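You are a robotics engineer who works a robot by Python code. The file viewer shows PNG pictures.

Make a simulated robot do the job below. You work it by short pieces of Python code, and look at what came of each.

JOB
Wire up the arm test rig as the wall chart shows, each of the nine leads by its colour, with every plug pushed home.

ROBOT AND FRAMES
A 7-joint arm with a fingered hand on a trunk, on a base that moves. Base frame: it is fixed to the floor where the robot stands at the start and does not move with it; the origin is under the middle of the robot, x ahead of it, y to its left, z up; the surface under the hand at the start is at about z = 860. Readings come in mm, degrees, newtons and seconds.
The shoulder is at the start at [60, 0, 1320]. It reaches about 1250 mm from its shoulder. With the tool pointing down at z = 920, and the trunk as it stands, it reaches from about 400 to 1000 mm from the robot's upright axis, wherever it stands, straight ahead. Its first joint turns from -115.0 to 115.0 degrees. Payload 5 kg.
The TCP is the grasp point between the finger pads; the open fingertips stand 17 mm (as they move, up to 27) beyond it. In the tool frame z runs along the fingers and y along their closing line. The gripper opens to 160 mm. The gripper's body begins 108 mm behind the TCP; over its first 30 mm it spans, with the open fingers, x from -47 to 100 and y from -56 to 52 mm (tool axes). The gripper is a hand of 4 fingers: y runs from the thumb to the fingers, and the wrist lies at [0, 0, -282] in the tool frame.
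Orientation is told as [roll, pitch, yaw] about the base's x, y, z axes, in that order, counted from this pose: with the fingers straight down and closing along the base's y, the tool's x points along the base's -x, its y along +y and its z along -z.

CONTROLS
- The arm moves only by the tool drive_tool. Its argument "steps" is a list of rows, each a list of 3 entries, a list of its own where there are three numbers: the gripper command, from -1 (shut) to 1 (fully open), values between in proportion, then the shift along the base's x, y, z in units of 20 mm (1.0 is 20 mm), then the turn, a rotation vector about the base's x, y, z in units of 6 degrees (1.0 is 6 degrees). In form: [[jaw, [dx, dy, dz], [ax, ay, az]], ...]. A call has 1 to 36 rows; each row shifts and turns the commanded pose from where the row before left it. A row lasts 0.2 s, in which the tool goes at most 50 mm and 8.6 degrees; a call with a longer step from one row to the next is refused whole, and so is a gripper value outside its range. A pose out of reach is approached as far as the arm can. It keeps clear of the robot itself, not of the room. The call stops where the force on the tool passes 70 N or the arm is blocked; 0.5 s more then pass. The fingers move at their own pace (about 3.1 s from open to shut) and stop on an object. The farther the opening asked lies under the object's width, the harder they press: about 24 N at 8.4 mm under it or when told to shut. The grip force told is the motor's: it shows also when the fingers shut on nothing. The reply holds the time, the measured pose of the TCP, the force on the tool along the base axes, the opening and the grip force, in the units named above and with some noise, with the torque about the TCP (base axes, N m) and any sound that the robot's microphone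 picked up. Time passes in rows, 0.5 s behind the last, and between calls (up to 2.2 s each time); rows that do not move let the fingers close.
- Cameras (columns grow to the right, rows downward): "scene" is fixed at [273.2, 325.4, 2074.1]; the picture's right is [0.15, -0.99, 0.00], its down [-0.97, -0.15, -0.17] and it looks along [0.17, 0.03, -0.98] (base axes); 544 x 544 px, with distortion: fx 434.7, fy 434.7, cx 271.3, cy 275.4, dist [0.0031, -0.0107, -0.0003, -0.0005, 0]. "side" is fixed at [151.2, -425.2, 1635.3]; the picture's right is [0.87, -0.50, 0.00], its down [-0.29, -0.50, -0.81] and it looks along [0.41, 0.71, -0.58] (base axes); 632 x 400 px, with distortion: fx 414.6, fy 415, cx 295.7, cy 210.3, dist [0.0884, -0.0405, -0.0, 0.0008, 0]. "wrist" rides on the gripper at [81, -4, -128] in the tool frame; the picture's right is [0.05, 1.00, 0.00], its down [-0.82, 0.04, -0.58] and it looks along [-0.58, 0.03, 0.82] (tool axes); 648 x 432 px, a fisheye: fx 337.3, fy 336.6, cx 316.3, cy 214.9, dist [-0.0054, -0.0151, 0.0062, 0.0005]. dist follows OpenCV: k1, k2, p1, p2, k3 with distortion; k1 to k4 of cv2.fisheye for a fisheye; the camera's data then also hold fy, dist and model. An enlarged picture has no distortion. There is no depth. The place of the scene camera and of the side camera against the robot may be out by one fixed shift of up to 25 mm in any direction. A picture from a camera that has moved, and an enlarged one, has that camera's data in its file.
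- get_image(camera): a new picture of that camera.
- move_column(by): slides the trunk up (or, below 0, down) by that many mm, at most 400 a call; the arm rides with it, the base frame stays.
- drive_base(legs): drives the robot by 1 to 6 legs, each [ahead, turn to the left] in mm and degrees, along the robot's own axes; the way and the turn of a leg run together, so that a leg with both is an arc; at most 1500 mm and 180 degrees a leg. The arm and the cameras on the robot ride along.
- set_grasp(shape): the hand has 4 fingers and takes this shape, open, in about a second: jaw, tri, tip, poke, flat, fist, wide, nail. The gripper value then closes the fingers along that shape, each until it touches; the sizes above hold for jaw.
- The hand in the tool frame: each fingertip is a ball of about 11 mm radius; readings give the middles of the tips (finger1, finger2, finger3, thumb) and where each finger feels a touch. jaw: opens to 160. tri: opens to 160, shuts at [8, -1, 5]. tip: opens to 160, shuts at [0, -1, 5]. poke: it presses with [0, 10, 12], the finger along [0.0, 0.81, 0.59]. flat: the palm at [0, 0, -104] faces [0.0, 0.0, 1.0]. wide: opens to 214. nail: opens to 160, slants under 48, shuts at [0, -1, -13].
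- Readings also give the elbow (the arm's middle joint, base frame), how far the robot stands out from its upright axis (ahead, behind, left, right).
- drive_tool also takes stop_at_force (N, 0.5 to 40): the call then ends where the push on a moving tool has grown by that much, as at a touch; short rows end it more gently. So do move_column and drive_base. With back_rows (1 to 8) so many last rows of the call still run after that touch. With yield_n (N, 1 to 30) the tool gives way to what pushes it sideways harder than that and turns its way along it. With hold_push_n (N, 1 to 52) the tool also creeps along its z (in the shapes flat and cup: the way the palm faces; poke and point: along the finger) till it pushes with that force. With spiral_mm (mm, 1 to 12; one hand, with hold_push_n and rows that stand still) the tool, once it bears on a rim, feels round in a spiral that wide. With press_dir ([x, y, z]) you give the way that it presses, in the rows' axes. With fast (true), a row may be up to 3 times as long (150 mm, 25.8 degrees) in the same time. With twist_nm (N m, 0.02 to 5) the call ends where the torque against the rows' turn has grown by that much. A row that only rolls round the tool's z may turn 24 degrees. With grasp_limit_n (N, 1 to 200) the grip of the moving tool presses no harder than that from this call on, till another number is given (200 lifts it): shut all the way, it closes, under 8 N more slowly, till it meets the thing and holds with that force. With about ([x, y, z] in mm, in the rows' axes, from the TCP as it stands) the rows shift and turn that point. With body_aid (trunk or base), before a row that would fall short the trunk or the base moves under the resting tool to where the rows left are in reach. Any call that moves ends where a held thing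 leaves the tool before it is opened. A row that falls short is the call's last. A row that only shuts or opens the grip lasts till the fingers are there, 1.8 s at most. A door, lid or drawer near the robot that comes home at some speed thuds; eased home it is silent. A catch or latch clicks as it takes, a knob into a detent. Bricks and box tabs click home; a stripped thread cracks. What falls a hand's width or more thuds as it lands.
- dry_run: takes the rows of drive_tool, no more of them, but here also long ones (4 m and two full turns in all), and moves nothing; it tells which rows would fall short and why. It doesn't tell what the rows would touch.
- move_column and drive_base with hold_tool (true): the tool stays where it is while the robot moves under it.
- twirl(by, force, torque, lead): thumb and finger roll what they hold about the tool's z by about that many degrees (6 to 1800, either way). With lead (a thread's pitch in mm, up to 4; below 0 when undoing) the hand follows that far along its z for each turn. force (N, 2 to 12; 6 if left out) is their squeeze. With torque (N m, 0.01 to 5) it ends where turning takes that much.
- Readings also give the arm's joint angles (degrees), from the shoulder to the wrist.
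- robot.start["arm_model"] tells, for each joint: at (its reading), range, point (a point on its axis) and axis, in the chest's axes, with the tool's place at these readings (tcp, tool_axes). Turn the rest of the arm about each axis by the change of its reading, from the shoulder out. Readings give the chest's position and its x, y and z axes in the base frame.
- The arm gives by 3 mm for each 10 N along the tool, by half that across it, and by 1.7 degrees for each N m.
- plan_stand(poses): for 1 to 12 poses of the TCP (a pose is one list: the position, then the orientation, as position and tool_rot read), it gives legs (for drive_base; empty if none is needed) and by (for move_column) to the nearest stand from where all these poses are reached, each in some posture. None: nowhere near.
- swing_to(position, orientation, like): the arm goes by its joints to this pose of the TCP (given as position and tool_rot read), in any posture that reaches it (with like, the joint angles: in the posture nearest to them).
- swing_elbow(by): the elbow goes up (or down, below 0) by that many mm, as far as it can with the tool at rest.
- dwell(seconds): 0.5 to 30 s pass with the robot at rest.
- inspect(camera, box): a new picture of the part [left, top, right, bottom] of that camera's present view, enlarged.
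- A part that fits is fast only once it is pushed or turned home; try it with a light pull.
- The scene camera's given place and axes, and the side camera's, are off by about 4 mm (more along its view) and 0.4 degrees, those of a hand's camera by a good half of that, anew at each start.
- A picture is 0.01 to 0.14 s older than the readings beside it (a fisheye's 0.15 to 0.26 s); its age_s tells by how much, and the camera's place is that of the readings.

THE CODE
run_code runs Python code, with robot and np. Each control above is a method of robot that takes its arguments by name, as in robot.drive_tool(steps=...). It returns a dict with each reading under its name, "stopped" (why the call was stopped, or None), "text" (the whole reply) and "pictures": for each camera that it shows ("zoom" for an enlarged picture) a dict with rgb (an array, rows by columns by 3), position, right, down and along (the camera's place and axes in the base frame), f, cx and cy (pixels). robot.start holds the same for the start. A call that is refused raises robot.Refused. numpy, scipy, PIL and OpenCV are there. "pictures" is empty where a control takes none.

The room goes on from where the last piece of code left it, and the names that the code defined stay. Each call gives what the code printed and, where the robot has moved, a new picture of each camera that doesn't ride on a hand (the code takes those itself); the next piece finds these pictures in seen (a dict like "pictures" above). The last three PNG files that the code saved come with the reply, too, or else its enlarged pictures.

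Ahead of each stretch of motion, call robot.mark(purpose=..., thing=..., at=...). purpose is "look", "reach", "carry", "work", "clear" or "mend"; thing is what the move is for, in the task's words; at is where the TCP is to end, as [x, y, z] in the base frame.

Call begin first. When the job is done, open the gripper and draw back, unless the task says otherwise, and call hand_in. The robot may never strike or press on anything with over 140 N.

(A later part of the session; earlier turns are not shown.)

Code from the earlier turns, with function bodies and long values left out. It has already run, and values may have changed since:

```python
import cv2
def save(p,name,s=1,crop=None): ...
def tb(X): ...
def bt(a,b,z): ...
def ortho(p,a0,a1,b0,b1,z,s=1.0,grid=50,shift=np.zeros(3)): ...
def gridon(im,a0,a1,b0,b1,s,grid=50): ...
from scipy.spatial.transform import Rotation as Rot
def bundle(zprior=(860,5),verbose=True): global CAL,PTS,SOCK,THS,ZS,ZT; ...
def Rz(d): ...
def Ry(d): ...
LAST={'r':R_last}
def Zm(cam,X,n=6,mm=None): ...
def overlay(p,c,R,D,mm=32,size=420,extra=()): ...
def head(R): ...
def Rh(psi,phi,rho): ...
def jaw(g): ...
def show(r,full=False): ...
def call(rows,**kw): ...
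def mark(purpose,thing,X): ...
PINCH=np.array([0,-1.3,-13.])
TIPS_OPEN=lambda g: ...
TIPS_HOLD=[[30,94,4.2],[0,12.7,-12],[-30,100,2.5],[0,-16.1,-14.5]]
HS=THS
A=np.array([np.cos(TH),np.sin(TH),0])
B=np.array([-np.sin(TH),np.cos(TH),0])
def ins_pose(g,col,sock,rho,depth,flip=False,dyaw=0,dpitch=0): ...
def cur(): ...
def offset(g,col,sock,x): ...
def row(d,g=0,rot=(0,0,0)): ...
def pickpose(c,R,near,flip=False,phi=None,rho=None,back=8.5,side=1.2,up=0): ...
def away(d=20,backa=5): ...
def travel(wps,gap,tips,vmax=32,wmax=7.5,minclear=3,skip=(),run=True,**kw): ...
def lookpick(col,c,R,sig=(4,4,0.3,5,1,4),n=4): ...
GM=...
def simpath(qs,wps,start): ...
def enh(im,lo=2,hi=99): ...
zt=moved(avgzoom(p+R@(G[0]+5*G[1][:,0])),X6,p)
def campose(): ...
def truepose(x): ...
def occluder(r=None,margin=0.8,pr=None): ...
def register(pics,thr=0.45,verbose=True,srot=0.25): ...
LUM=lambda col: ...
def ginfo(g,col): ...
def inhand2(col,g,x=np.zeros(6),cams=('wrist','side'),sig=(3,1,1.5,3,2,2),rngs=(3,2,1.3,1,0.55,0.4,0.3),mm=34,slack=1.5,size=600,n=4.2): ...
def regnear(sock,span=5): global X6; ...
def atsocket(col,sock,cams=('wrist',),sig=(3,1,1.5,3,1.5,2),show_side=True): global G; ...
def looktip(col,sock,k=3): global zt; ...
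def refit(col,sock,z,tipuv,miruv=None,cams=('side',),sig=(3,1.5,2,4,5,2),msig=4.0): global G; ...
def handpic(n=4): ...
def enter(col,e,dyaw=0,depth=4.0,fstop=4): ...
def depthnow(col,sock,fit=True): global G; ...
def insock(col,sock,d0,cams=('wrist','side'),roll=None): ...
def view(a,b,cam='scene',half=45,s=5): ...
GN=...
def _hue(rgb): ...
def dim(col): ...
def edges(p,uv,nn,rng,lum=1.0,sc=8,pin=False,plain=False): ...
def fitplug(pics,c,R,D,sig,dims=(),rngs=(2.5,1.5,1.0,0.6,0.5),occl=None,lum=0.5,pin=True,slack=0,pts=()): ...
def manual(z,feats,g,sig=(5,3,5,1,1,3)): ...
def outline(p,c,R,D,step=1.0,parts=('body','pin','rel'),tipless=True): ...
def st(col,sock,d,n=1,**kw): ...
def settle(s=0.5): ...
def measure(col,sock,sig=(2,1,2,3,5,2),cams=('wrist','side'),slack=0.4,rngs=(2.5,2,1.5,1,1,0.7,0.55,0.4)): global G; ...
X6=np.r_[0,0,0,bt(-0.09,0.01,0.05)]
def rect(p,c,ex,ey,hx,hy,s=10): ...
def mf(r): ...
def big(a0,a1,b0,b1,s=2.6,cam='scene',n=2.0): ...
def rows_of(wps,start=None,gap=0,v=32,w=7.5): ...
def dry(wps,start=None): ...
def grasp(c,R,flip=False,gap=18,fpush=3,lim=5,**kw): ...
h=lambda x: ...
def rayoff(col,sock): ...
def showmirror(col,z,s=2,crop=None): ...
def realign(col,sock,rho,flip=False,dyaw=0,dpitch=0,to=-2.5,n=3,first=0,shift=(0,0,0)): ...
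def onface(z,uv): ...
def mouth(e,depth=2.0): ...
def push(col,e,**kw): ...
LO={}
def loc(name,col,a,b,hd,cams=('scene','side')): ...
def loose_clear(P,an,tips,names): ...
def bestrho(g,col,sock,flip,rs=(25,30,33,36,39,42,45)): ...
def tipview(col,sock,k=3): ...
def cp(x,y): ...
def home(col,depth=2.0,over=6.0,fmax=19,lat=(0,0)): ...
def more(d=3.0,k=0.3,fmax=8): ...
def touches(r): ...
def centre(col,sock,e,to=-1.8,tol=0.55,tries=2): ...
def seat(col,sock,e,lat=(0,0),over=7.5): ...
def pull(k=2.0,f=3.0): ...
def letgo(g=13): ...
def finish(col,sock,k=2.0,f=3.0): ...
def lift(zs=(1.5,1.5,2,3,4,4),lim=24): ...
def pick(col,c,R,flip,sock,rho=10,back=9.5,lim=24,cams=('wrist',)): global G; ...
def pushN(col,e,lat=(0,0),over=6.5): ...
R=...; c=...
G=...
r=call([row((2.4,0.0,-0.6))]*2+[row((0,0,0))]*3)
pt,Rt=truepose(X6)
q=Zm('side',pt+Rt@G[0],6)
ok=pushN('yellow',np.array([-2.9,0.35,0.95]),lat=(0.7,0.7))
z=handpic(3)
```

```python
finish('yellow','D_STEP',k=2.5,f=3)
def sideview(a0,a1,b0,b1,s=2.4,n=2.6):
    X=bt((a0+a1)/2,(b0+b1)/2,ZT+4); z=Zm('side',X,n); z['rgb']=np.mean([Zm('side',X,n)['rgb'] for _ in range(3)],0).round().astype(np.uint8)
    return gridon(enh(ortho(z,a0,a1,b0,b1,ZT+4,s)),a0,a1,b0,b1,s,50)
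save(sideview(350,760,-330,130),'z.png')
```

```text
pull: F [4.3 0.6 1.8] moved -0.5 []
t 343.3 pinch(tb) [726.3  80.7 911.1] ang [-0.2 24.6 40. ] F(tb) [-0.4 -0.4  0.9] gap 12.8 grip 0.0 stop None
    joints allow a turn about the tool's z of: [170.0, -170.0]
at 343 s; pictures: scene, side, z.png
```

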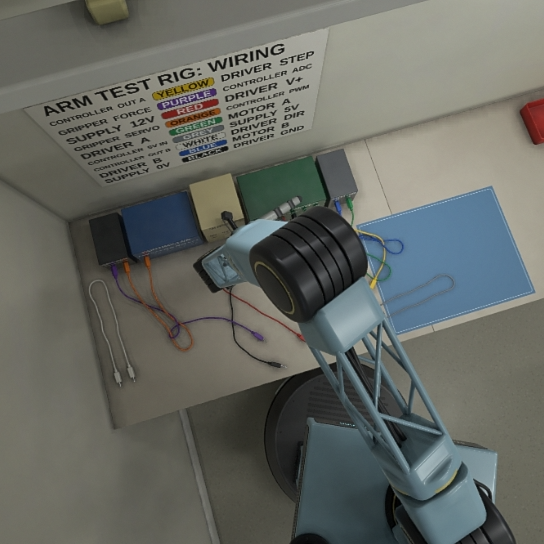

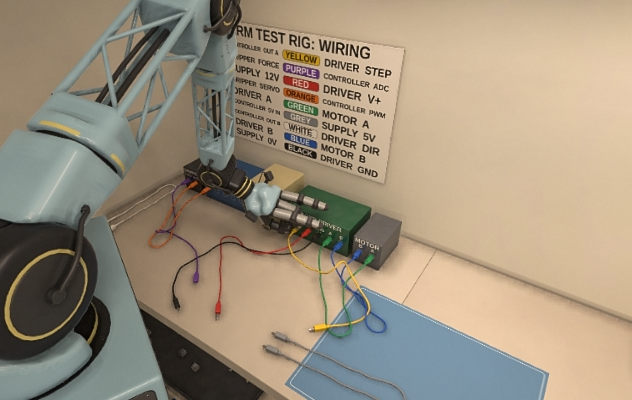

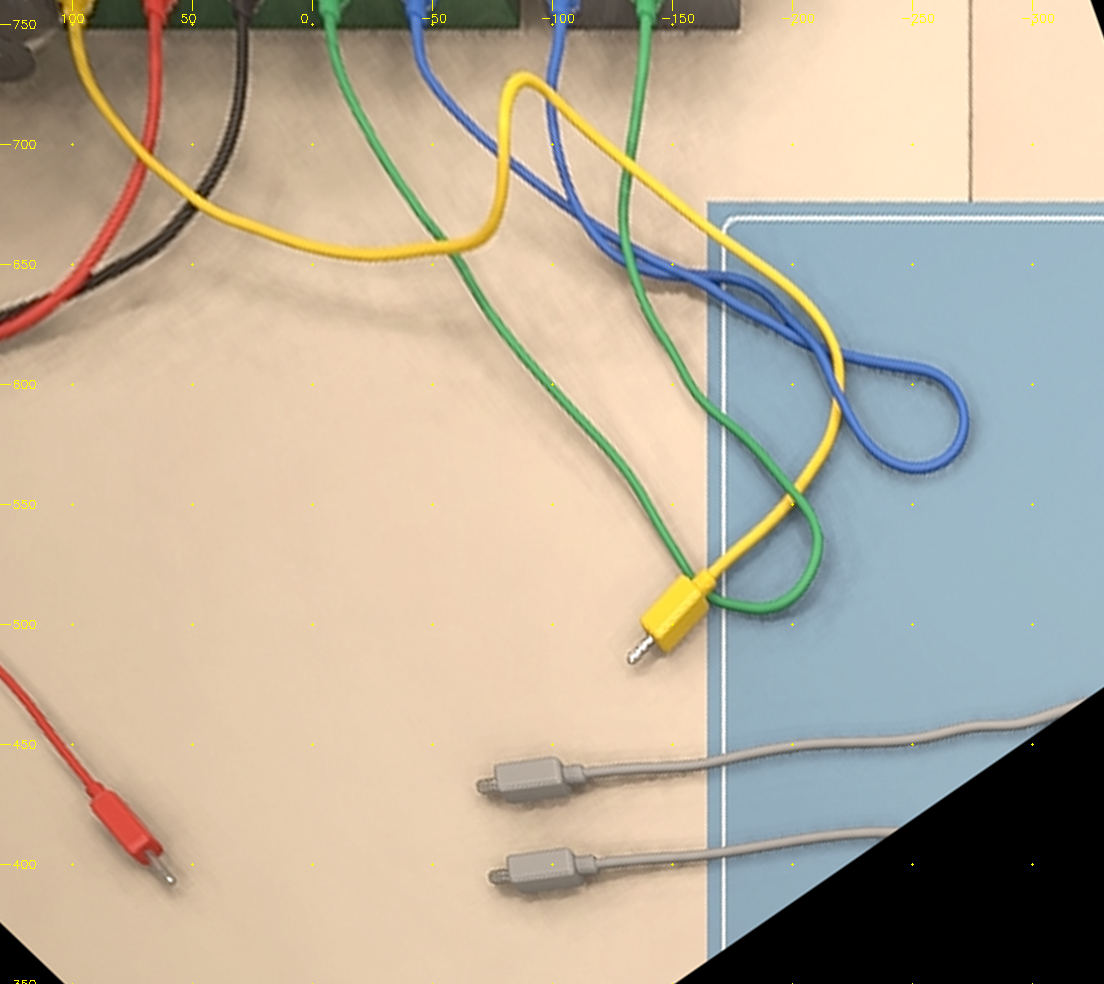

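```python
ims=loc('y1','yellow',504,-151,137,('side','scene')); save(np.hstack(ims),'s.png',1.5)
c,R=LO['y1']; a0=cur()[1]
bestrho(GM,'yellow','C_OUTA',True,(36,39,42,45))
for near,end in ((-45,0),(315,360)):
    Pk,ak=pickpose(c,R,HS+near,True,rho=10,back=9.5)
    Ph,ah,_,_=ins_pose(GM,'yellow','C_OUTA',41,-6,True); ah[0]+=end
    w0=[away(22,8),(bt(640,40,ZT+125),a0*0.75+0.25*ak),(Pk+[0,0,60]+bt(10,15,0),ak*0.93+0.07*a0),(Pk+[0,0,18],ak)]
    w1=[(Pk+[0,0,60],ak),(bt(540,150,ZT+140),(ak+ah)/2),(Ph-40*A+[0,0,15],ah),(Ph+20*A,ah)]
    dry(w0+w1)
    o=simpath(LAST['r']['joint angles'],w0+w1,cur()); print(np.round(o[::7]).astype(int))
```

```text
yellow [ 503.1 -152.2  865.7] heading 137.2 pitch 1.0 roll 3.9 sd [0.09, 0.07, 0.11, 1.2, 0.46, 0.33]
36 [(9.0, 'ctrl', 'thd'), (13.9, 'C_PWM', 'f2d'), (16.1, 'grip', 'f3d')] [(8.8, 'ctrl', 'thd')]
39 [(9.0, 'ctrl', 'thd'), (14.9, 'C_PWM', 'f2d'), (19.1, 'C_PWMr', 'f2d')] [(8.8, 'ctrl', 'thd')]
42 [(9.0, 'ctrl', 'thd'), (16.0, 'C_PWM', 'f2d'), (17.1, 'table', 'thm')] [(8.8, 'ctrl', 'thd')]
45 [(9.0, 'ctrl', 'thd'), (14.9, 'table', 'thm'), (17.0, 'C_PWM', 'f2d')] [(8.8, 'ctrl', 'thd')]
10 every row is in reach
fingertips at the last pose, as now bent (base frame): [[429.0, 739.0, 974.0], [489.0, 672.0, 920.0], [486.0, 747.0, 994.0], [501.0, 646.0, 897.0]]
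[[-39  61  14 105  88 -55   5   0]
 [-26  49  22 112 115 -54  -6   0]
 [  5  53  30 112 142 -51 -27   0]
 [ 17  55  34 113 156 -52 -28   0]
 [ 16  57  47 120 162 -38  21   0]
 [  8  62  50 121 164 -13  64   0]
 [-21  61  33 118 164  26 115   0]]
17 every row is in reach
fingertips at the last pose, as now bent (base frame): [[430.0, 739.0, 974.0], [489.0, 673.0, 920.0], [486.0, 747.0, 994.0], [501.0, 646.0, 898.0]]
[[ -39   61   14  105   88  -55    5    0]
 [ -35   48   13  125   58  -44    7    0]
 [ -17   42   15  134   10  -31   -1    0]
 [   4   44   25  131  -31  -11  -16    0]
 [  28   56   48  126  -55   17  -43    0]
 [  39   68   60  122  -60   39  -85    0]
 [  43   76   65  118  -62   56 -129    0]
 [  43   83   67  112  -63   72 -171    0]
 [  45  112   92  113  -80  108 -167    0]
 [  36  115   94  120  -79   91 -112    0]
 [  25  120   94  121  -97   73  -64    0]
 [  12  133   95  118 -138   67  -15    0]]
at 343 s; pictures: scene, side, s.png
```

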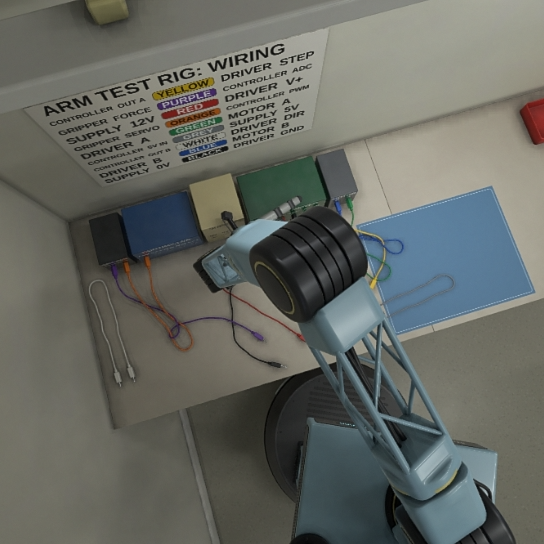

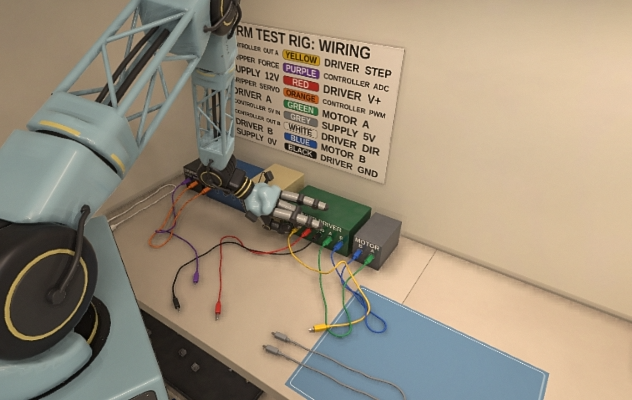

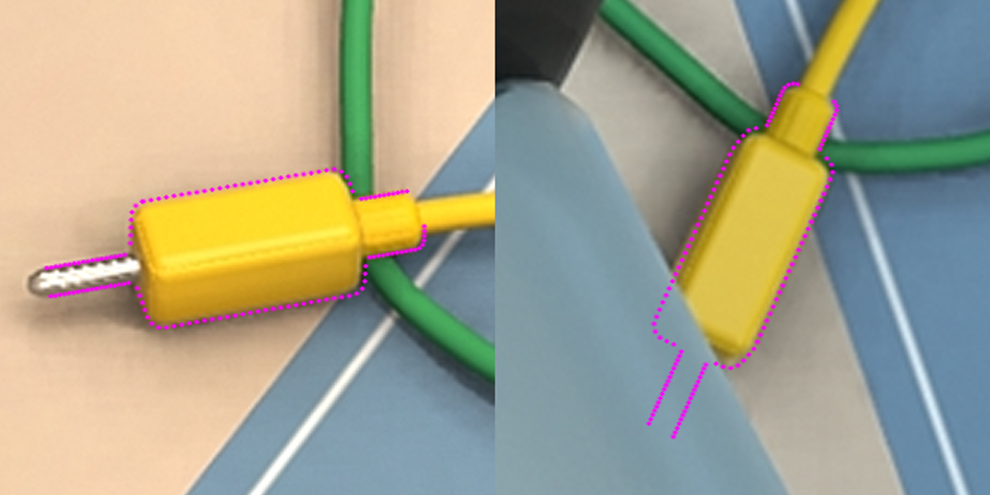

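```python
Pk,ak=pickpose(c,R,HS-45,True,rho=10,back=2)
w0=[away(22,8),(bt(640,40,ZT+125),a0*0.75+0.25*ak),(Pk+[0,0,60]+bt(10,15,0),ak*0.93+0.07*a0),(Pk+[0,0,18],ak)]
mark('reach','yellow plug',Pk)
r=travel(w0,lambda f,q:13+5*min(1,max(0,3*f-0.6)),TIPS_OPEN(18),skip=('D_STEP',))
if r: r=settle(); c,R,im=lookpick('yellow',c,R); save(enh(im),'z.png'); print(tb(r['elbow']))
```

```text
rows 16 clear [(16.4, 'supply', 'cam', 0), (18.9, 'table', 'thd', 15)]
t 347.0 pinch(tb) [ 506.5 -154.5  893.8] ang [-42.9 -28.1  10.1] F(tb) [ 0.   0.1 -0.5] gap 16.4 grip 0.2 stop None
    joints allow a turn about the tool's z of: [220.0, -160.0]
   rows 16 err [ 1.2 -1.8  0.2] [-0.2 -0.1  0.1] q [19.2, 62.6, 33.1, 108.7, 145.7, -51.9, -33.7]
wrist fit [ 501.9 -153.9  865.6] heading 136.4 roll 2.2 shift [-1.2 -1.7 -0.1]
[ 400.  -331.  1515.5]
at 347 s; pictures: scene, side, z.png
```

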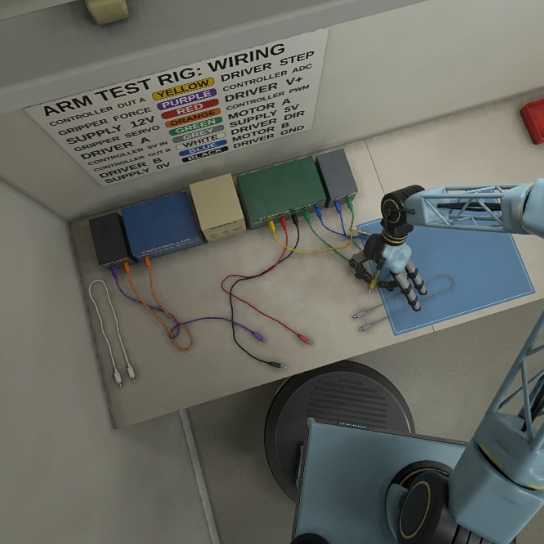

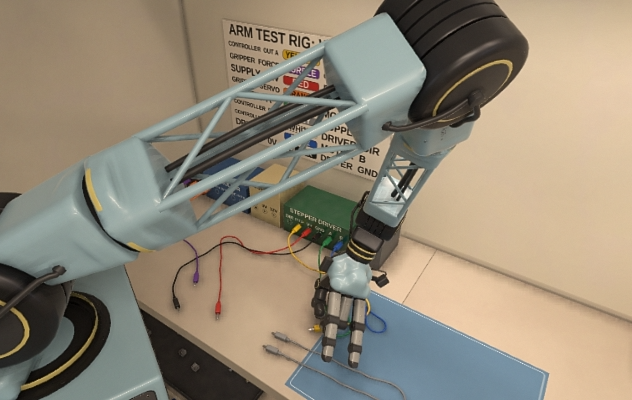

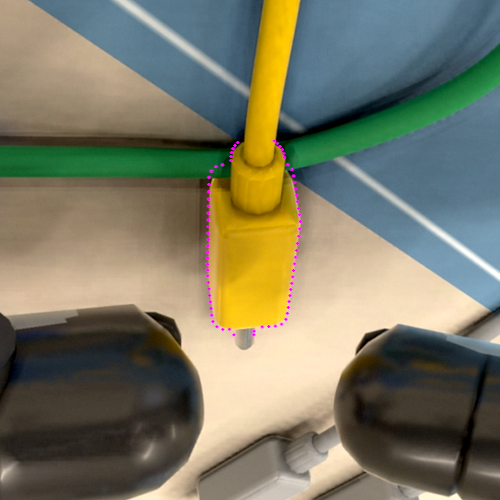

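```python
def descend(c,R,flip=False,gap=18,**kw):
    P0,a0=cur(); P0=campose()[0]+campose()[1]@PINCH; Pk,ak=pickpose(c,R,a0[0],flip,**kw)
    d=Pk-P0; rv=np.degrees(Rot.from_matrix(Rh(*ak)@Rh(*a0).T).as_rotvec())
    hz=-d[2]; n=max(2,int(np.ceil((hz-3)/5))); rows=[]
    for i in range(n):
        w=0.5 if i<2 else 0
        rows.append([jaw(gap),((np.r_[d[:2]*w,-(hz-3)/n])/20).tolist(),(rv*w/6).tolist()])
    rows+=[[jaw(gap),[0,0,-0.1],[0,0,0]]]*5
    r=call(rows,stop_at_force=4); show(r); return r
def close(fpush=3,lim=5):
    r=call([[-1,[0,0,0],[0,0,0]]]*3,hold_push_n=fpush,press_dir=[0,0,-1],grasp_limit_n=lim); show(r); print(r['fingertips']); return r
r=descend(c,R,True,rho=10,back=1)
u=Rz(head(R))[:,0]
r=call([[jaw(18),((-4*u+[0,0,0.5])/20).tolist(),[0,0,0]],[jaw(18),((-4*u)/20).tolist(),[0,0,0]]]+[[jaw(18),[0,0,0],[0,0,0]]]*2); show(r)
z=handpic(3); save(enh(z['rgb']),'z.png',1)
c2,R2,im=lookpick('yellow',c,R,sig=(3,2,0.3,5,1,4)); print('back now',(c2-(campose()[0]+campose()[1]@PINCH))@u)
```

```text
t 349.4 pinch(tb) [ 504.  -153.8  875.7] ang [-43.3 -28.    9.9] F(tb) [-0.   0.4  1.5] gap 16.7 grip 0.0 stop stopped in row 7: the force on the tool changed by as much as was asked; the commanded pose now lies on the row's line, as far along as the tool got
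    touch: [-, -, -, [8.0, -23.1, -2.8]]
    joints allow a turn about the tool's z of: [220.0, -160.0]
    stopped in row 7: the force on the tool changed by as much as was asked; the commanded pose now lies on the row's line, as far along as the tool got
t 350.4 pinch(tb) [ 509.  -158.4  877.3] ang [-43.4 -28.    9.9] F(tb) [-0.1 -0.7  0.2] gap 17.3 grip 0.1 stop None
    mean force: [-0.5, -0.11, 0.76]
    joints allow a turn about the tool's z of: [220.0, -160.0]
wrist fit [ 503.3 -154.2  865.5] heading 136.3 roll 3.6 shift [ 1.4 -0.3 -0.2]
back now 6.554097225432892
at 350 s; pictures: scene, side, z.png
```

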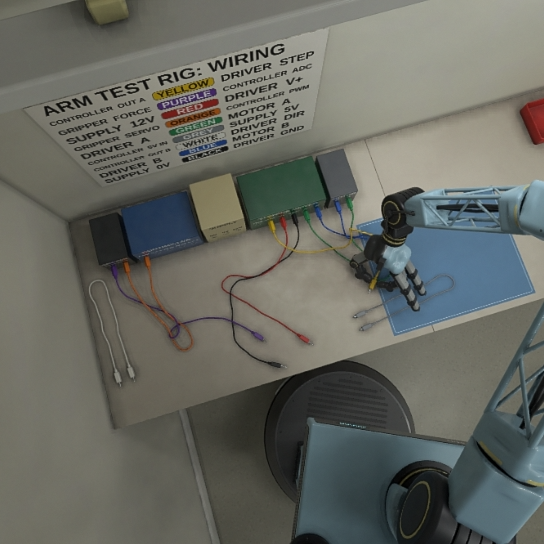

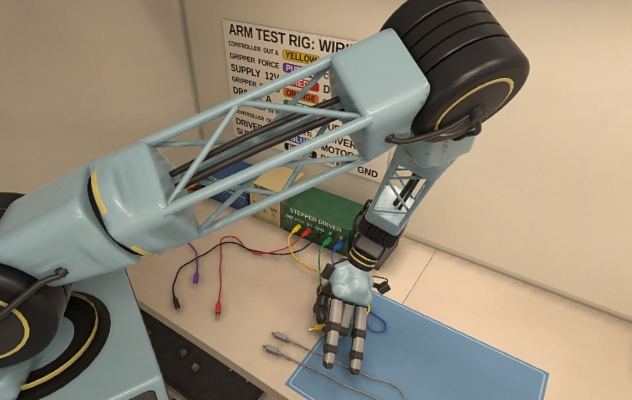

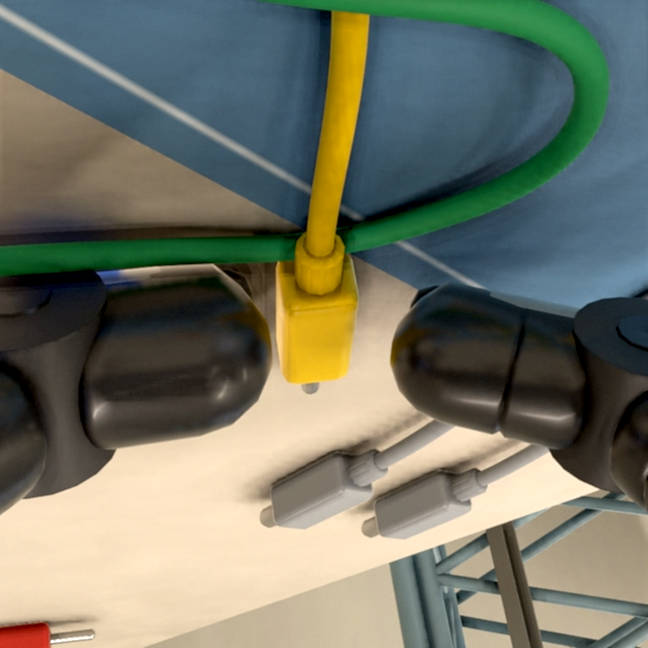

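```python
yv=Rz(head(R))[:,1]
r=call([[jaw(18),((-2*u-1.0*yv+[0,0,-0.6])/20).tolist(),[0,0,0]]]); r=close()
mark('carry','yellow plug to CONTROLLER OUT A',SOCK['C_OUTA']-40*A); r=lift()
G,ims,_=inhand2('yellow',GM,cams=('wrist',),sig=(2,1,1.2,3,4,2),size=420); z=handpic(3); save(np.hstack([enh(ims[0]),cv2.resize(enh(z['rgb']),(420,420))]),'s.png',1.4)
```

```text
t 352.8 pinch(tb) [ 511.4 -159.9  876.7] ang [-43.4 -27.9  10.1] F(tb) [-1.8  0.4  4.1] gap 5.5 grip 5.2 stop None
    mean force: [-0.64, -0.24, 2.65]
    touch: [-, [2.4, 4.7, -7.1], -, [5.1, -8.2, -6.5]]
    joints allow a turn about the tool's z of: [220.0, -160.0]
[[29.6, 108.6, -1.8], [-0.3, 12.4, -12.4], [-29.8, 103.5, 1.0], [0.2, -16.7, -13.8]]
t 354.7 pinch(tb) [ 510.3 -159.7  890.9] ang [-43.4 -27.9  10. ] F(tb) [-0.2 -0.7 -0.3] gap 2.9 grip 24.1 stop None
    touch: [-, [0.2, 4.5, -6.0], -, [1.4, -8.0, -5.6]]
    joints allow a turn about the tool's z of: [220.0, -160.0]
[[29.2, 94.6, 3.3], [0.1, 11.6, -12.5], [-30.0, 95.4, 4.7], [0.2, -16.7, -13.8]]
in hand: centre [-4.4, -2.0, 2.1] tip [-29.1, -3.1, 15.2] phi 28.0 delta -2.2 sd [1.16, 0.2, 0.69, 2.01, 0.78, 0.76] off [0. 0. 0.]
at 355 s; pictures: scene, side, s.png
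```

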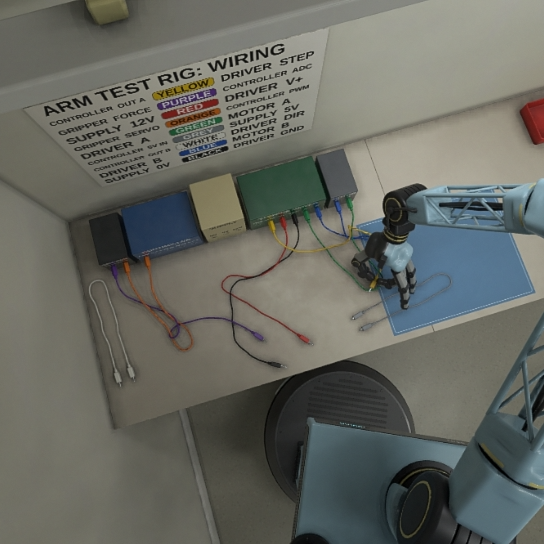

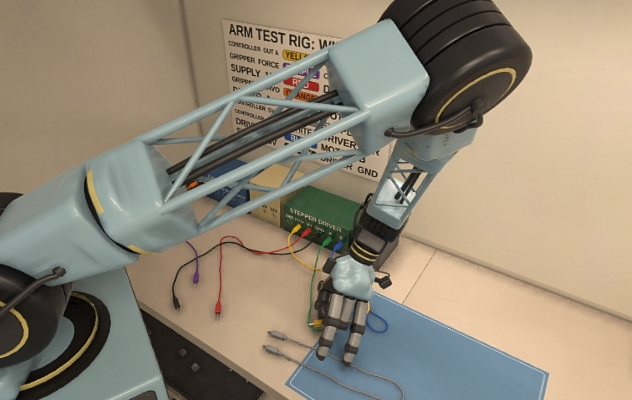

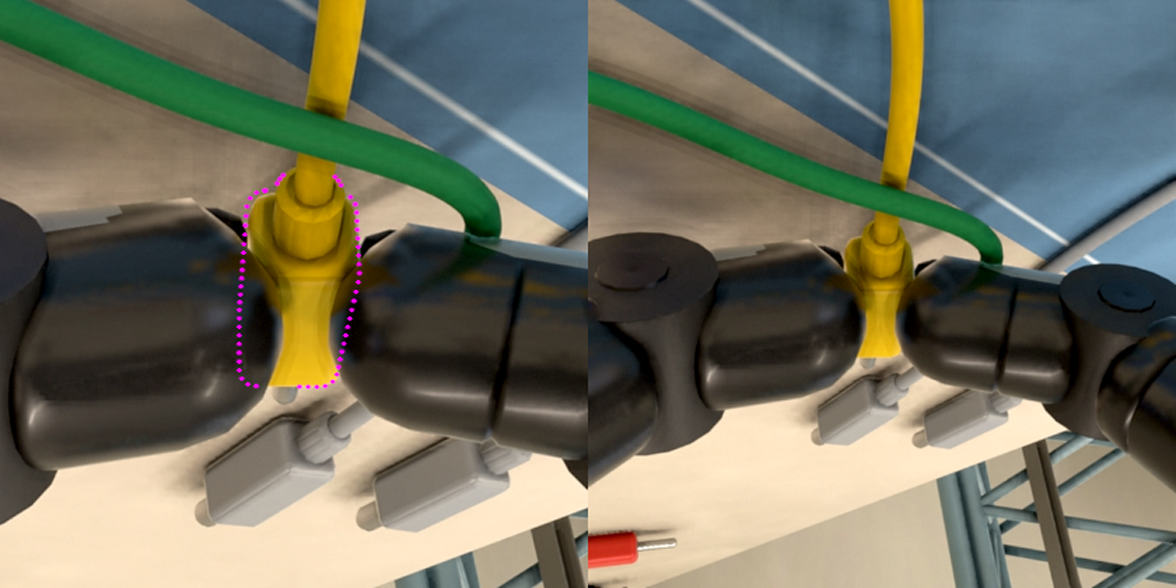

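```python
Gx=(np.array([-3.5,-0.8,2.8]),GM[1]@Ry(0)); G=Gx
Ph,ah,_,_=ins_pose(Gx,'yellow','C_OUTA',40,-9,True); P0,a0=cur(); print(ah-[HS,0,0]); Ph=Ph+bt(-1,-1,1.5)
w1=[(P0+[0,0,35]+bt(-3,8,0),a0+[-3,0,2]),(bt(530,0,ZT+125),np.array([HS-78,-28,16])),(bt(580,220,ZT+125),np.array([HS-125,-27,28])),(bt(655,360,ZT+85),np.array([HS-168,-26,38])),(Ph,ah)]
r=travel(w1,0,TIPS_HOLD,vmax=30,wmax=7,grasp_limit_n=24)
if r: r=settle(1); show(r); tipview('yellow','C_OUTA'); print(tb(r['elbow']))
```

```text
[-180.  -26.   40.]
rows 26 clear [(19.2, 'table', 'f1d', 0), (19.3, 'ctrl', 'f3d', 25)]
t 360.5 pinch(tb) [703.5 385.3 912.8] ang [-180.   -26.1   39.9] F(tb) [-0.5  0.  -0.2] gap 2.7 grip 24.0 stop None
    touch: [-, [0.7, 4.1, -4.8], -, [1.5, -8.7, -5.4]]
    joints allow a turn about the tool's z of: [40.0, -290.0]
   rows 26 err [1.3 1.9 1.3] [-0.  -0.1 -0.1] q [-33.2, 61.7, 21.6, 108.9, 159.6, 27.8, 133.0]
t 361.8 pinch(tb) [703.5 384.9 912.7] ang [-180.   -26.2   39.8] F(tb) [-0.8 -0.2  0.1] gap 2.7 grip 23.2 stop None
    mean force: [0.3, -0.41, -0.27]
    touch: [-, [0.0, 4.9, -6.0], -, [2.1, -8.6, -5.1]]
true-minus-cam(tb) [0.63, -0.67, -0.73] [-0.05, 0.01, 0.03] sd [0.23, 0.16, 0.21] C_OUTA:0.50/0.3 C_5VIN:0.81/0.1 C_ADC:0.77/0.3 S_5V:0.57/0.6 S_0V:0.65/1.4 S_12V:0.69/0.9
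predicted tip (2x) [637.  869.3] mirror [ 624.4 1031. ] socket [601.8 938.9]
tip-socket (a,b,z) [-7.2, 0.61, 1.42] yaw -0.0 pitch -0.0
crop origin 350 650 (shown 2x more)
[ 505.4   52.4 1516.6]
at 362 s; pictures: scene, side, z.png
```

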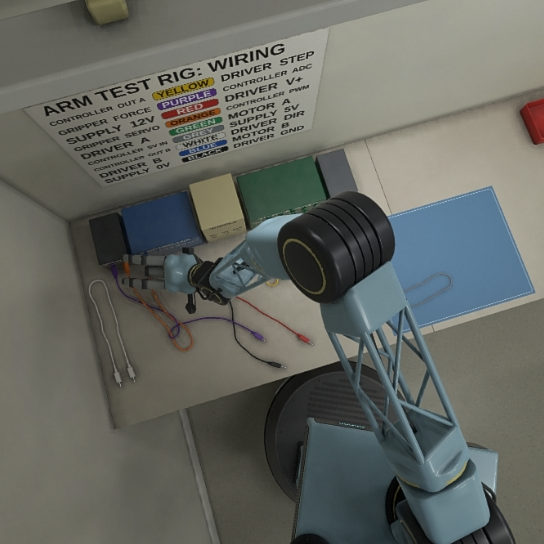

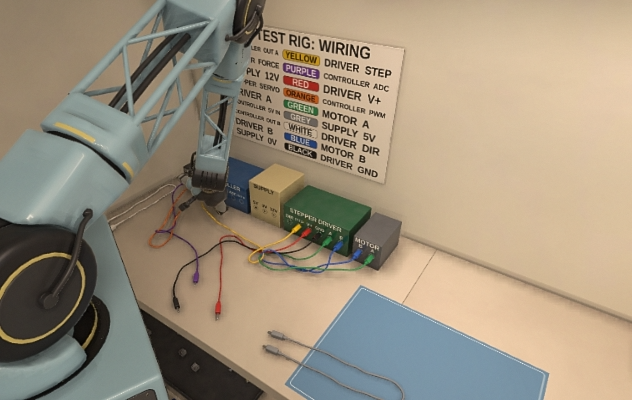

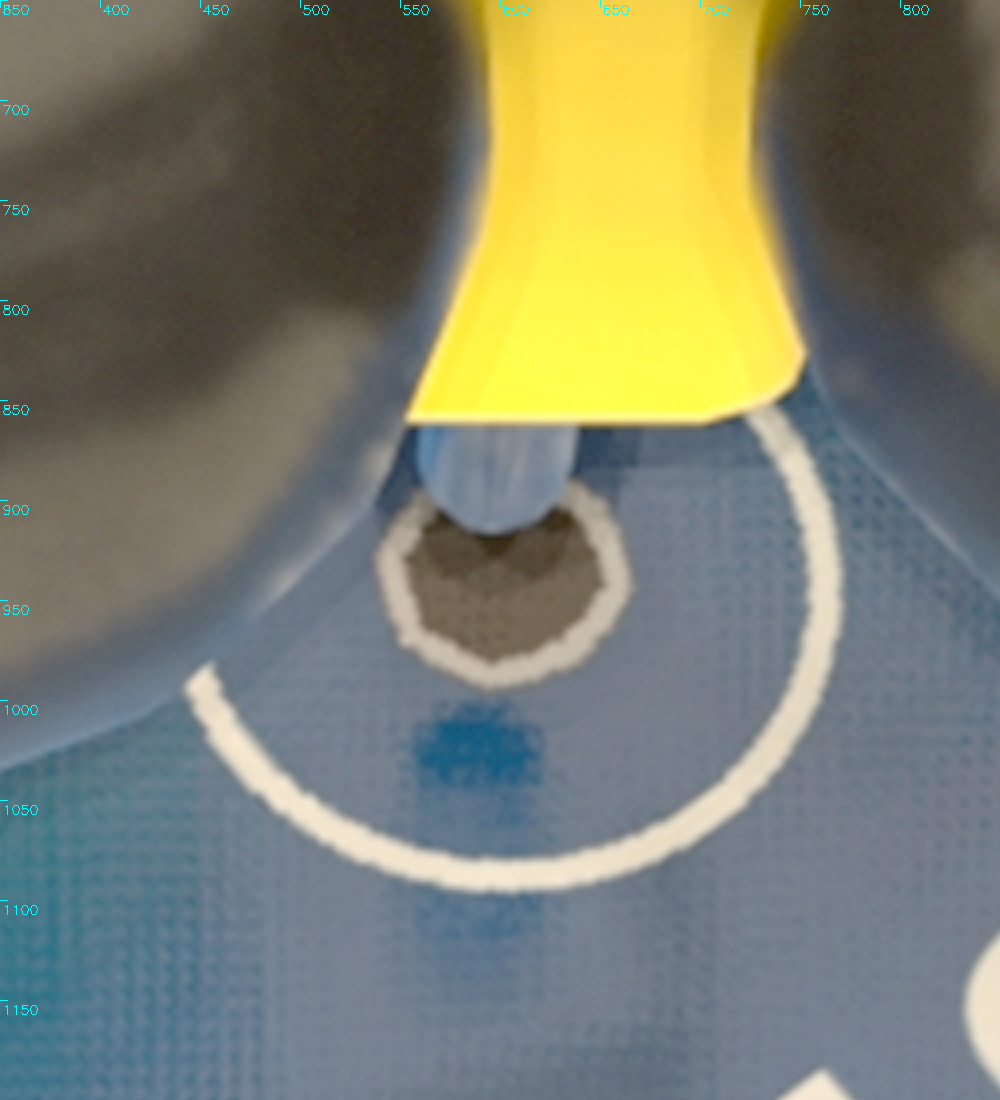

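```python
G=(np.array([-4.4,-1.5,2.1]),G[1])
e=refit('yellow','C_OUTA',zt,cp(496,457),cp(477,772),cams=(),sig=(3,1.5,3,4,6,3),msig=2.0)
```

```text
centre [-4.1, -1.9, 2.1] tip [-29.0, -2.6, 14.8] phi 26.9 delta -1.4 [0.25, 0.05, 0.16, 1.76, 0.24, 0.14] [0. 0. 0.]
tip-socket (a,b,z) [-6.97, -1.02, 0.58] yaw -0.5 pitch -1.7
at 362 s; pictures: z.png
```

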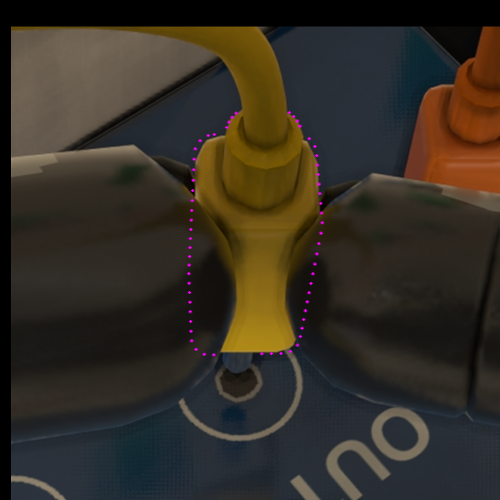

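```python
mark('work','yellow plug into CONTROLLER OUT A',SOCK['C_OUTA']-20*A)
r=realign('yellow','C_OUTA',40,True,to=-2.5,n=3); regnear('C_OUTA'); e=offset(G,'yellow','C_OUTA',X6)
ok=seat('yellow','C_OUTA',e,lat=(-1.0,0.5))
```

```text
home clearance [(11.3, 'ctrl', 'f3d'), (16.3, 'C_PWM', 'f2d'), (17.8, 'table', 'thm')] [-178.1  -28.2   40. ]
turn [ 0.9 -1.4  0.5] shift [ 4.4  0.7 -1.5]
t 362.8 pinch(tb) [707.7 383.9 910.1] ang [-178.1  -28.3   39.9] F(tb) [ 0.  -0.2 -1.1] gap 2.7 grip 24.0 stop None
    mean force: [0.48, 0.09, 0.26]
    touch: [-, [-0.3, 3.9, -5.3], -, [2.1, -7.6, -4.6]]
    joints allow a turn about the tool's z of: [50.0, -280.0]
true-minus-cam(tb) [1.4, 0.68, -1.54] [-0.04, 0.01, 0.18] sd [0.23, 0.16, 0.19] C_OUTA:0.46/0.4 C_5VIN:0.82/0.0 C_ADC:0.78/0.2 S_5V:0.49/0.7 S_0V:0.69/1.2 S_12V:0.69/0.7
tip-socket (a,b,z) [-2.76, -1.66, -1.35] yaw 0.0 pitch -0.0
true-minus-cam(tb) [1.39, 0.99, -1.36] [0.03, 0.01, 0.05] sd [0.27, 0.14, 0.2] C_5VIN:0.73/0.5 C_ADC:0.69/0.7 S_5V:0.58/0.1 S_0V:0.78/0.7 S_12V:0.69/0.5
tip-socket (a,b,z) [-1.58, 0.67, 1.38] yaw -0.1 pitch -0.0
true-minus-cam(tb) [0.75, 0.53, -1.53] [-0.02, 0.01, 0.13] sd [0.22, 0.14, 0.19] C_OUTA:0.46/0.5 C_5VIN:0.82/0.2 C_ADC:0.77/0.1 S_5V:0.52/1.0 S_0V:0.74/0.9 S_12V:0.69/0.3
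tip-socket (a,b,z) [-1.88, -0.21, -0.84] yaw -0.0 pitch -0.1
t 366.3 pinch(tb) [712.6 384.7 909.8] ang [-178.1  -28.3   40. ] F(tb) [-2.3  0.4  1.1] gap 2.8 grip 24.3 stop None
    mean force: [-1.3, -0.69, 0.99]
    touch: [-, [0.5, 3.5, -4.7], -, [1.6, -8.2, -5.2]]
    joints allow a turn about the tool's z of: [50.0, -280.0]
   mean F(tb) [-1.5 -0.1  1. ]
   resistance at the mouth
no snap
at 366 s; pictures: scene, side, z.png
```

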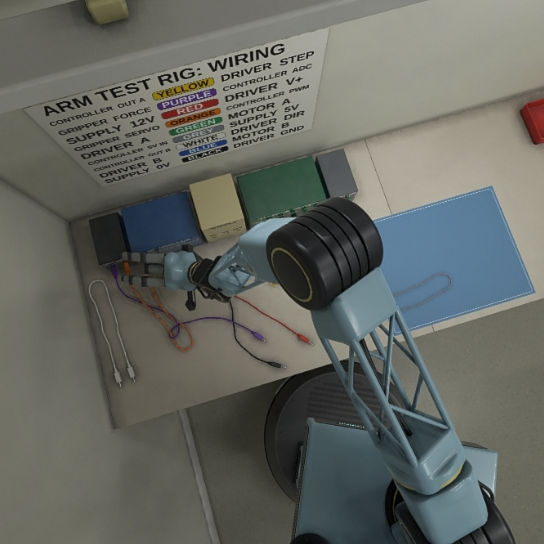

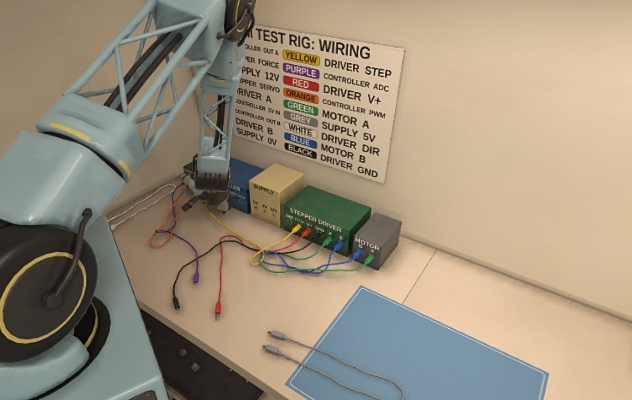

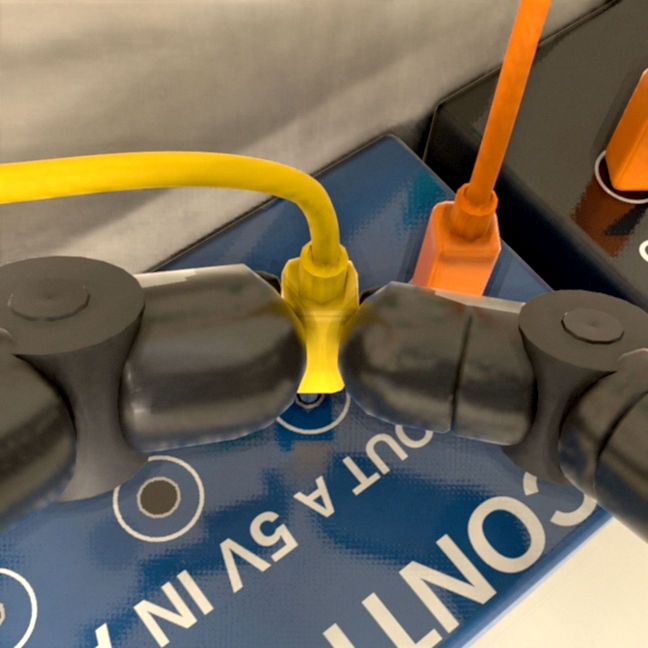

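```python
def follow(col,lat=(0,0),over=7.5):
    F=mf(LAST['r']); u=F[1:]/np.hypot(F[1],F[2])*0.6
    r=call([row((0.6,u[0],u[1])),row((1.4,0,0))]+[row((0,0,0))]*3); F=mf(r); print('   followed the side load; F',F)
    if F[0]<-3.5: print('   resistance at the mouth'); return False
    ok=home(col,depth=3.8,over=over,lat=(lat[0]+0.3*F[1],lat[1]+0.3*F[2]))
    if not ok and LAST['r']['grip_force']>20 and tb(LAST['r']['contact_force'])[0]<-6: ok=more(2.5)
    print('SNAP' if ok else 'no snap'); return ok
ok=follow('yellow',lat=(-1.0,0.5)); z=handpic(3); save(enh(z['rgb']),'z.png',1)
```

```text
followed the side load; F [-2.2 -0.  -1. ]
t 369.2 pinch(tb) [725.7 383.5 911.4] ang [-178.1  -28.    39.9] F(tb) [-16.1  -1.1   1.2] gap 3.1 grip 24.1 stop None
    mean force: [-14.05, -8.05, 1.02]
    touch: [-, [-0.4, 4.2, -3.6], -, [0.3, -8.0, -4.2]]
    joints allow a turn about the tool's z of: [50.0, -300.0]
    heard: snap
   mean F(tb) [-16.1  -1.3   1. ]
SNAP
at 369 s; pictures: scene, side, z.png
```

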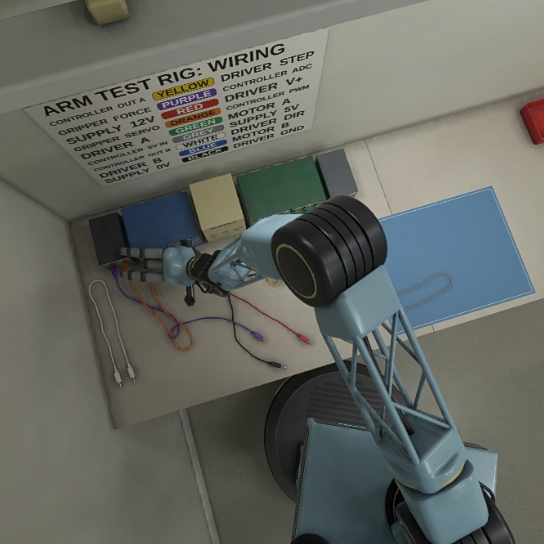

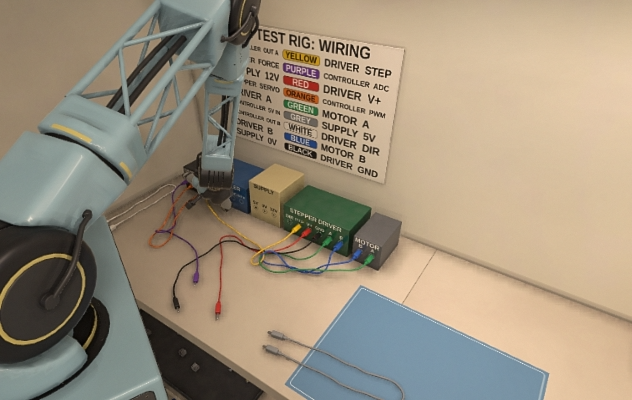

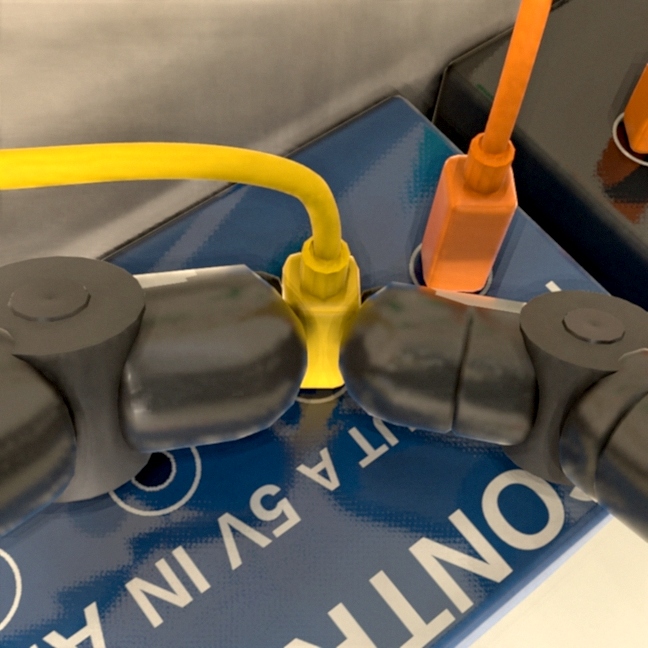

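```python
finish('yellow','C_OUTA',k=2.1,f=3)
save(sideview(350,760,-200,420,1.9,n=2.2),'z.png')
ims=loc('g1','grey',435,-90,97,('side',))+loc('g2','grey',395,-97,97,('side',)); save(np.hstack(ims),'s.png',1.5)
```

```text
pull: F [0.8 1.1 2.6] moved -0.3 []
t 372.0 pinch(tb) [724.8 383.9 909.8] ang [-178.3  -28.2   40. ] F(tb) [-0.5 -0.3  0.7] gap 13.0 grip 0.0 stop None
    joints allow a turn about the tool's z of: [50.0, -300.0]
grey [433.8 -89.9 865.3] heading 99.7 pitch 0.1 roll -8.2 sd [0.27, 0.34, 0.5, 2.07, 1.34, 0.82]
grey [396.4 -97.8 865.3] heading 97.1 pitch -1.3 roll -8.1 sd [0.24, 0.31, 0.5, 1.5, 1.16, 0.63]
at 372 s; pictures: scene, side, z.png, s.png
```

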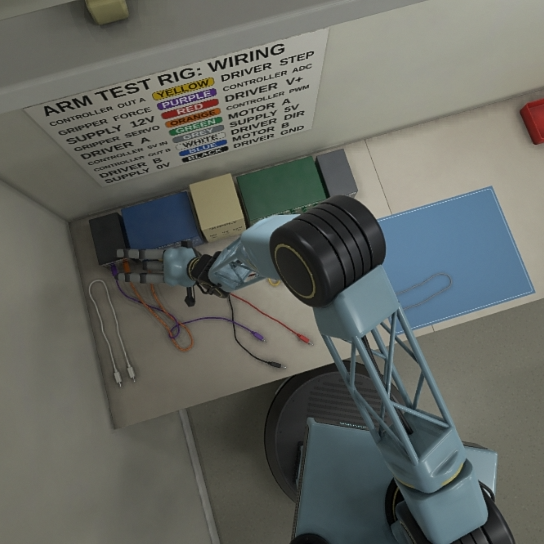

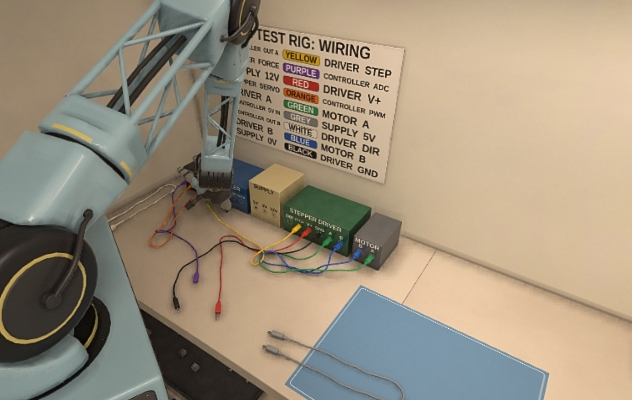

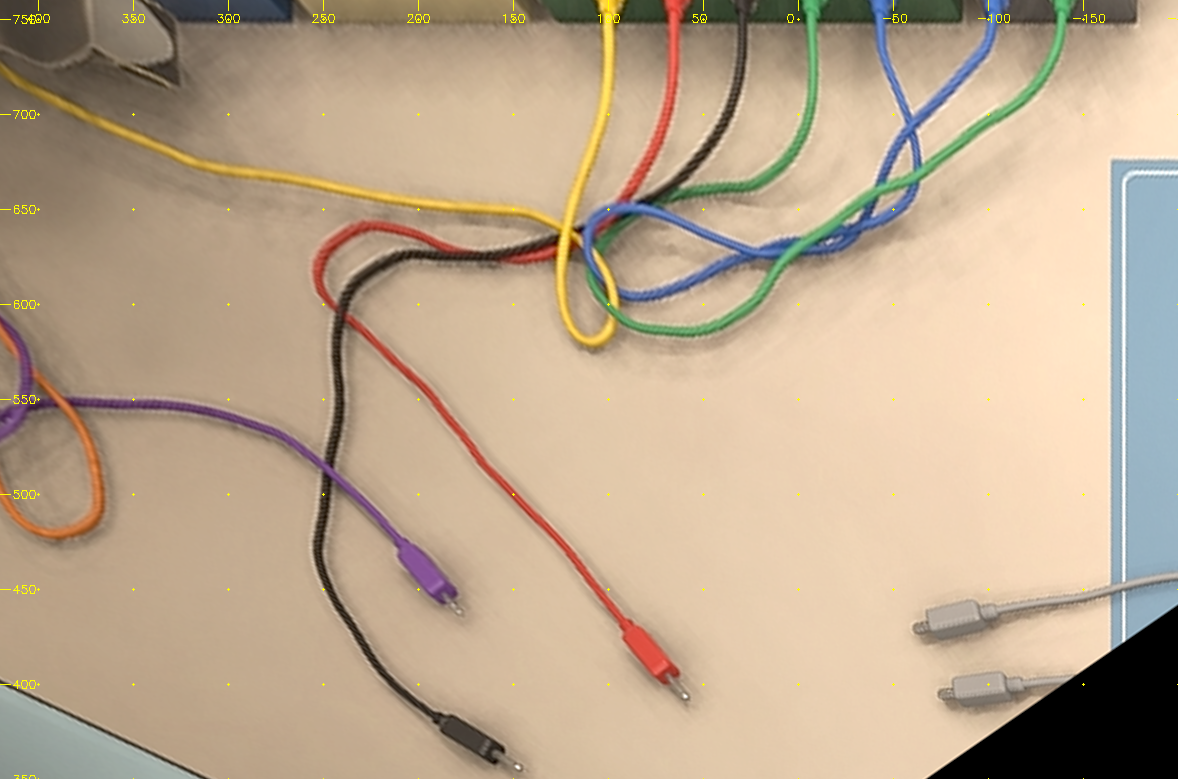

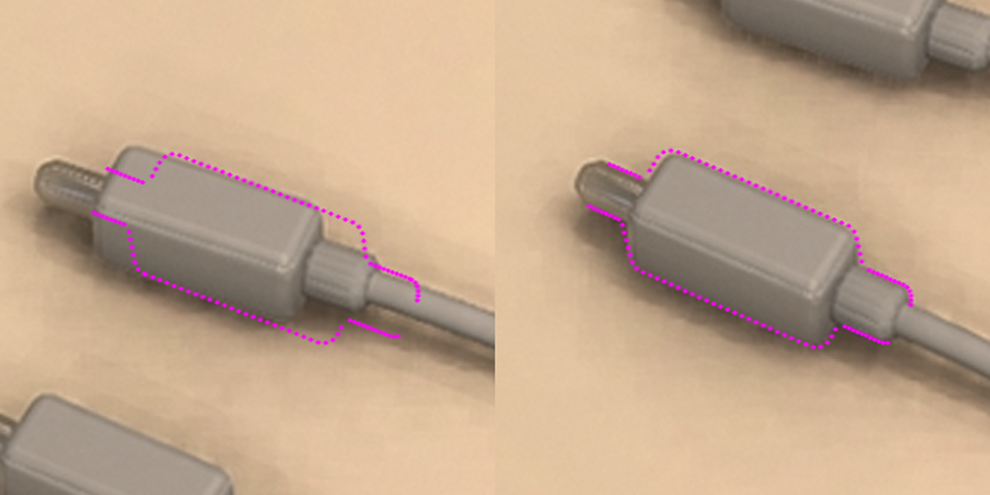

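```python
ims=loc('g1','grey',432.5,-83,100,('side',)); save(np.hstack(ims),'s.png',1.0)
c,R=LO['g1']; a0=cur()[1]; R=Rz(head(R))
bestrho(GM,'grey','C_5VIN',True,(38,41,44))
Pk,ak=pickpose(c,R,HS-80,True,rho=11,back=9.5); print(ak-[HS,0,0],loose_clear(Pk,ak,TIPS_OPEN(18),['g2']),loose_clear(Pk,ak,TIPS_HOLD,['g2']))
Ph,ah,_,_=ins_pose(GM,'grey','C_5VIN',41,-6,True)
w0=[away(22,8),(bt(640,320,ZT+130),a0*0.85+0.15*ak),(bt(520,80,ZT+135),a0*0.4+0.6*ak),(Pk+[0,0,55]+bt(3,8,0),ak*0.96+0.04*a0),(Pk+[0,0,18],ak)]
w1=[(Pk+[0,0,60],ak),(bt(540,150,ZT+140),(ak+ah)/2),(Ph-40*A+[0,0,15],ah),(Ph+20*A,ah)]
t=dry(w0+w1)
if t.startswith('every'):
    mark('reach','grey plug',Pk)
    r=travel(w0,lambda f,q:13+5*min(1,max(0,3*f-0.6)),TIPS_OPEN(18),skip=('C_OUTA',),vmax=36)
    if r: r=settle(); c,R,im=lookpick('grey',c,R); save(enh(im),'z.png'); print(tb(r['elbow']))
```

```text
grey [432.6 -84.3 865.3] heading 103.8 pitch -1.1 roll -3.0 sd [0.22, 0.35, 0.5, 2.48, 1.24, 0.87]
38 [(7.8, 'ctrl', 'f3d'), (14.6, 'C_OUTA', 'f2d'), (18.7, 'C_OUTAr', 'f2d')] [(8.8, 'ctrl', 'thd')]
41 [(9.0, 'ctrl', 'thd'), (15.6, 'C_OUTA', 'f2d'), (17.8, 'table', 'thm')] [(8.8, 'ctrl', 'thd')]
44 [(9.0, 'ctrl', 'thd'), (15.7, 'table', 'thm'), (16.7, 'C_OUTA', 'f2d')] [(8.8, 'ctrl', 'thd')]
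[-76.2 -28.   11. ] [(2.7, 'g2', 'f2d')] [(4.6, 'g2', 'f2d')]
10 every row is in reach
fingertips at the last pose, as now bent (base frame): [[445.0, 710.0, 975.0], [505.0, 644.0, 921.0], [501.0, 718.0, 996.0], [516.0, 616.0, 899.0]]
rows 21 clear [(18.5, 'table', 'thd', 20), (21.0, 'ctrl', 'thd', 0)]
t 377.0 pinch(tb) [433.2 -91.6 896.4] ang [-76.2 -27.9  11.1] F(tb) [ 0.1  0.  -0.5] gap 17.4 grip 0.1 stop None
    joints allow a turn about the tool's z of: [90.0, -360.0]
   rows 21 err [-2.8  1.7  2.9] [0.  0.1 0.1] q [2.1, 52.4, 6.4, 125.2, 22.8, 29.8, 124.1]
wrist fit [430.9 -85.6 865.1] heading 103.1 roll 0.9 shift [-1.7 -1.3 -0.2]
[ 429.3 -212.9 1587.5]
at 378 s; pictures: scene, side, s.png, z.png
```

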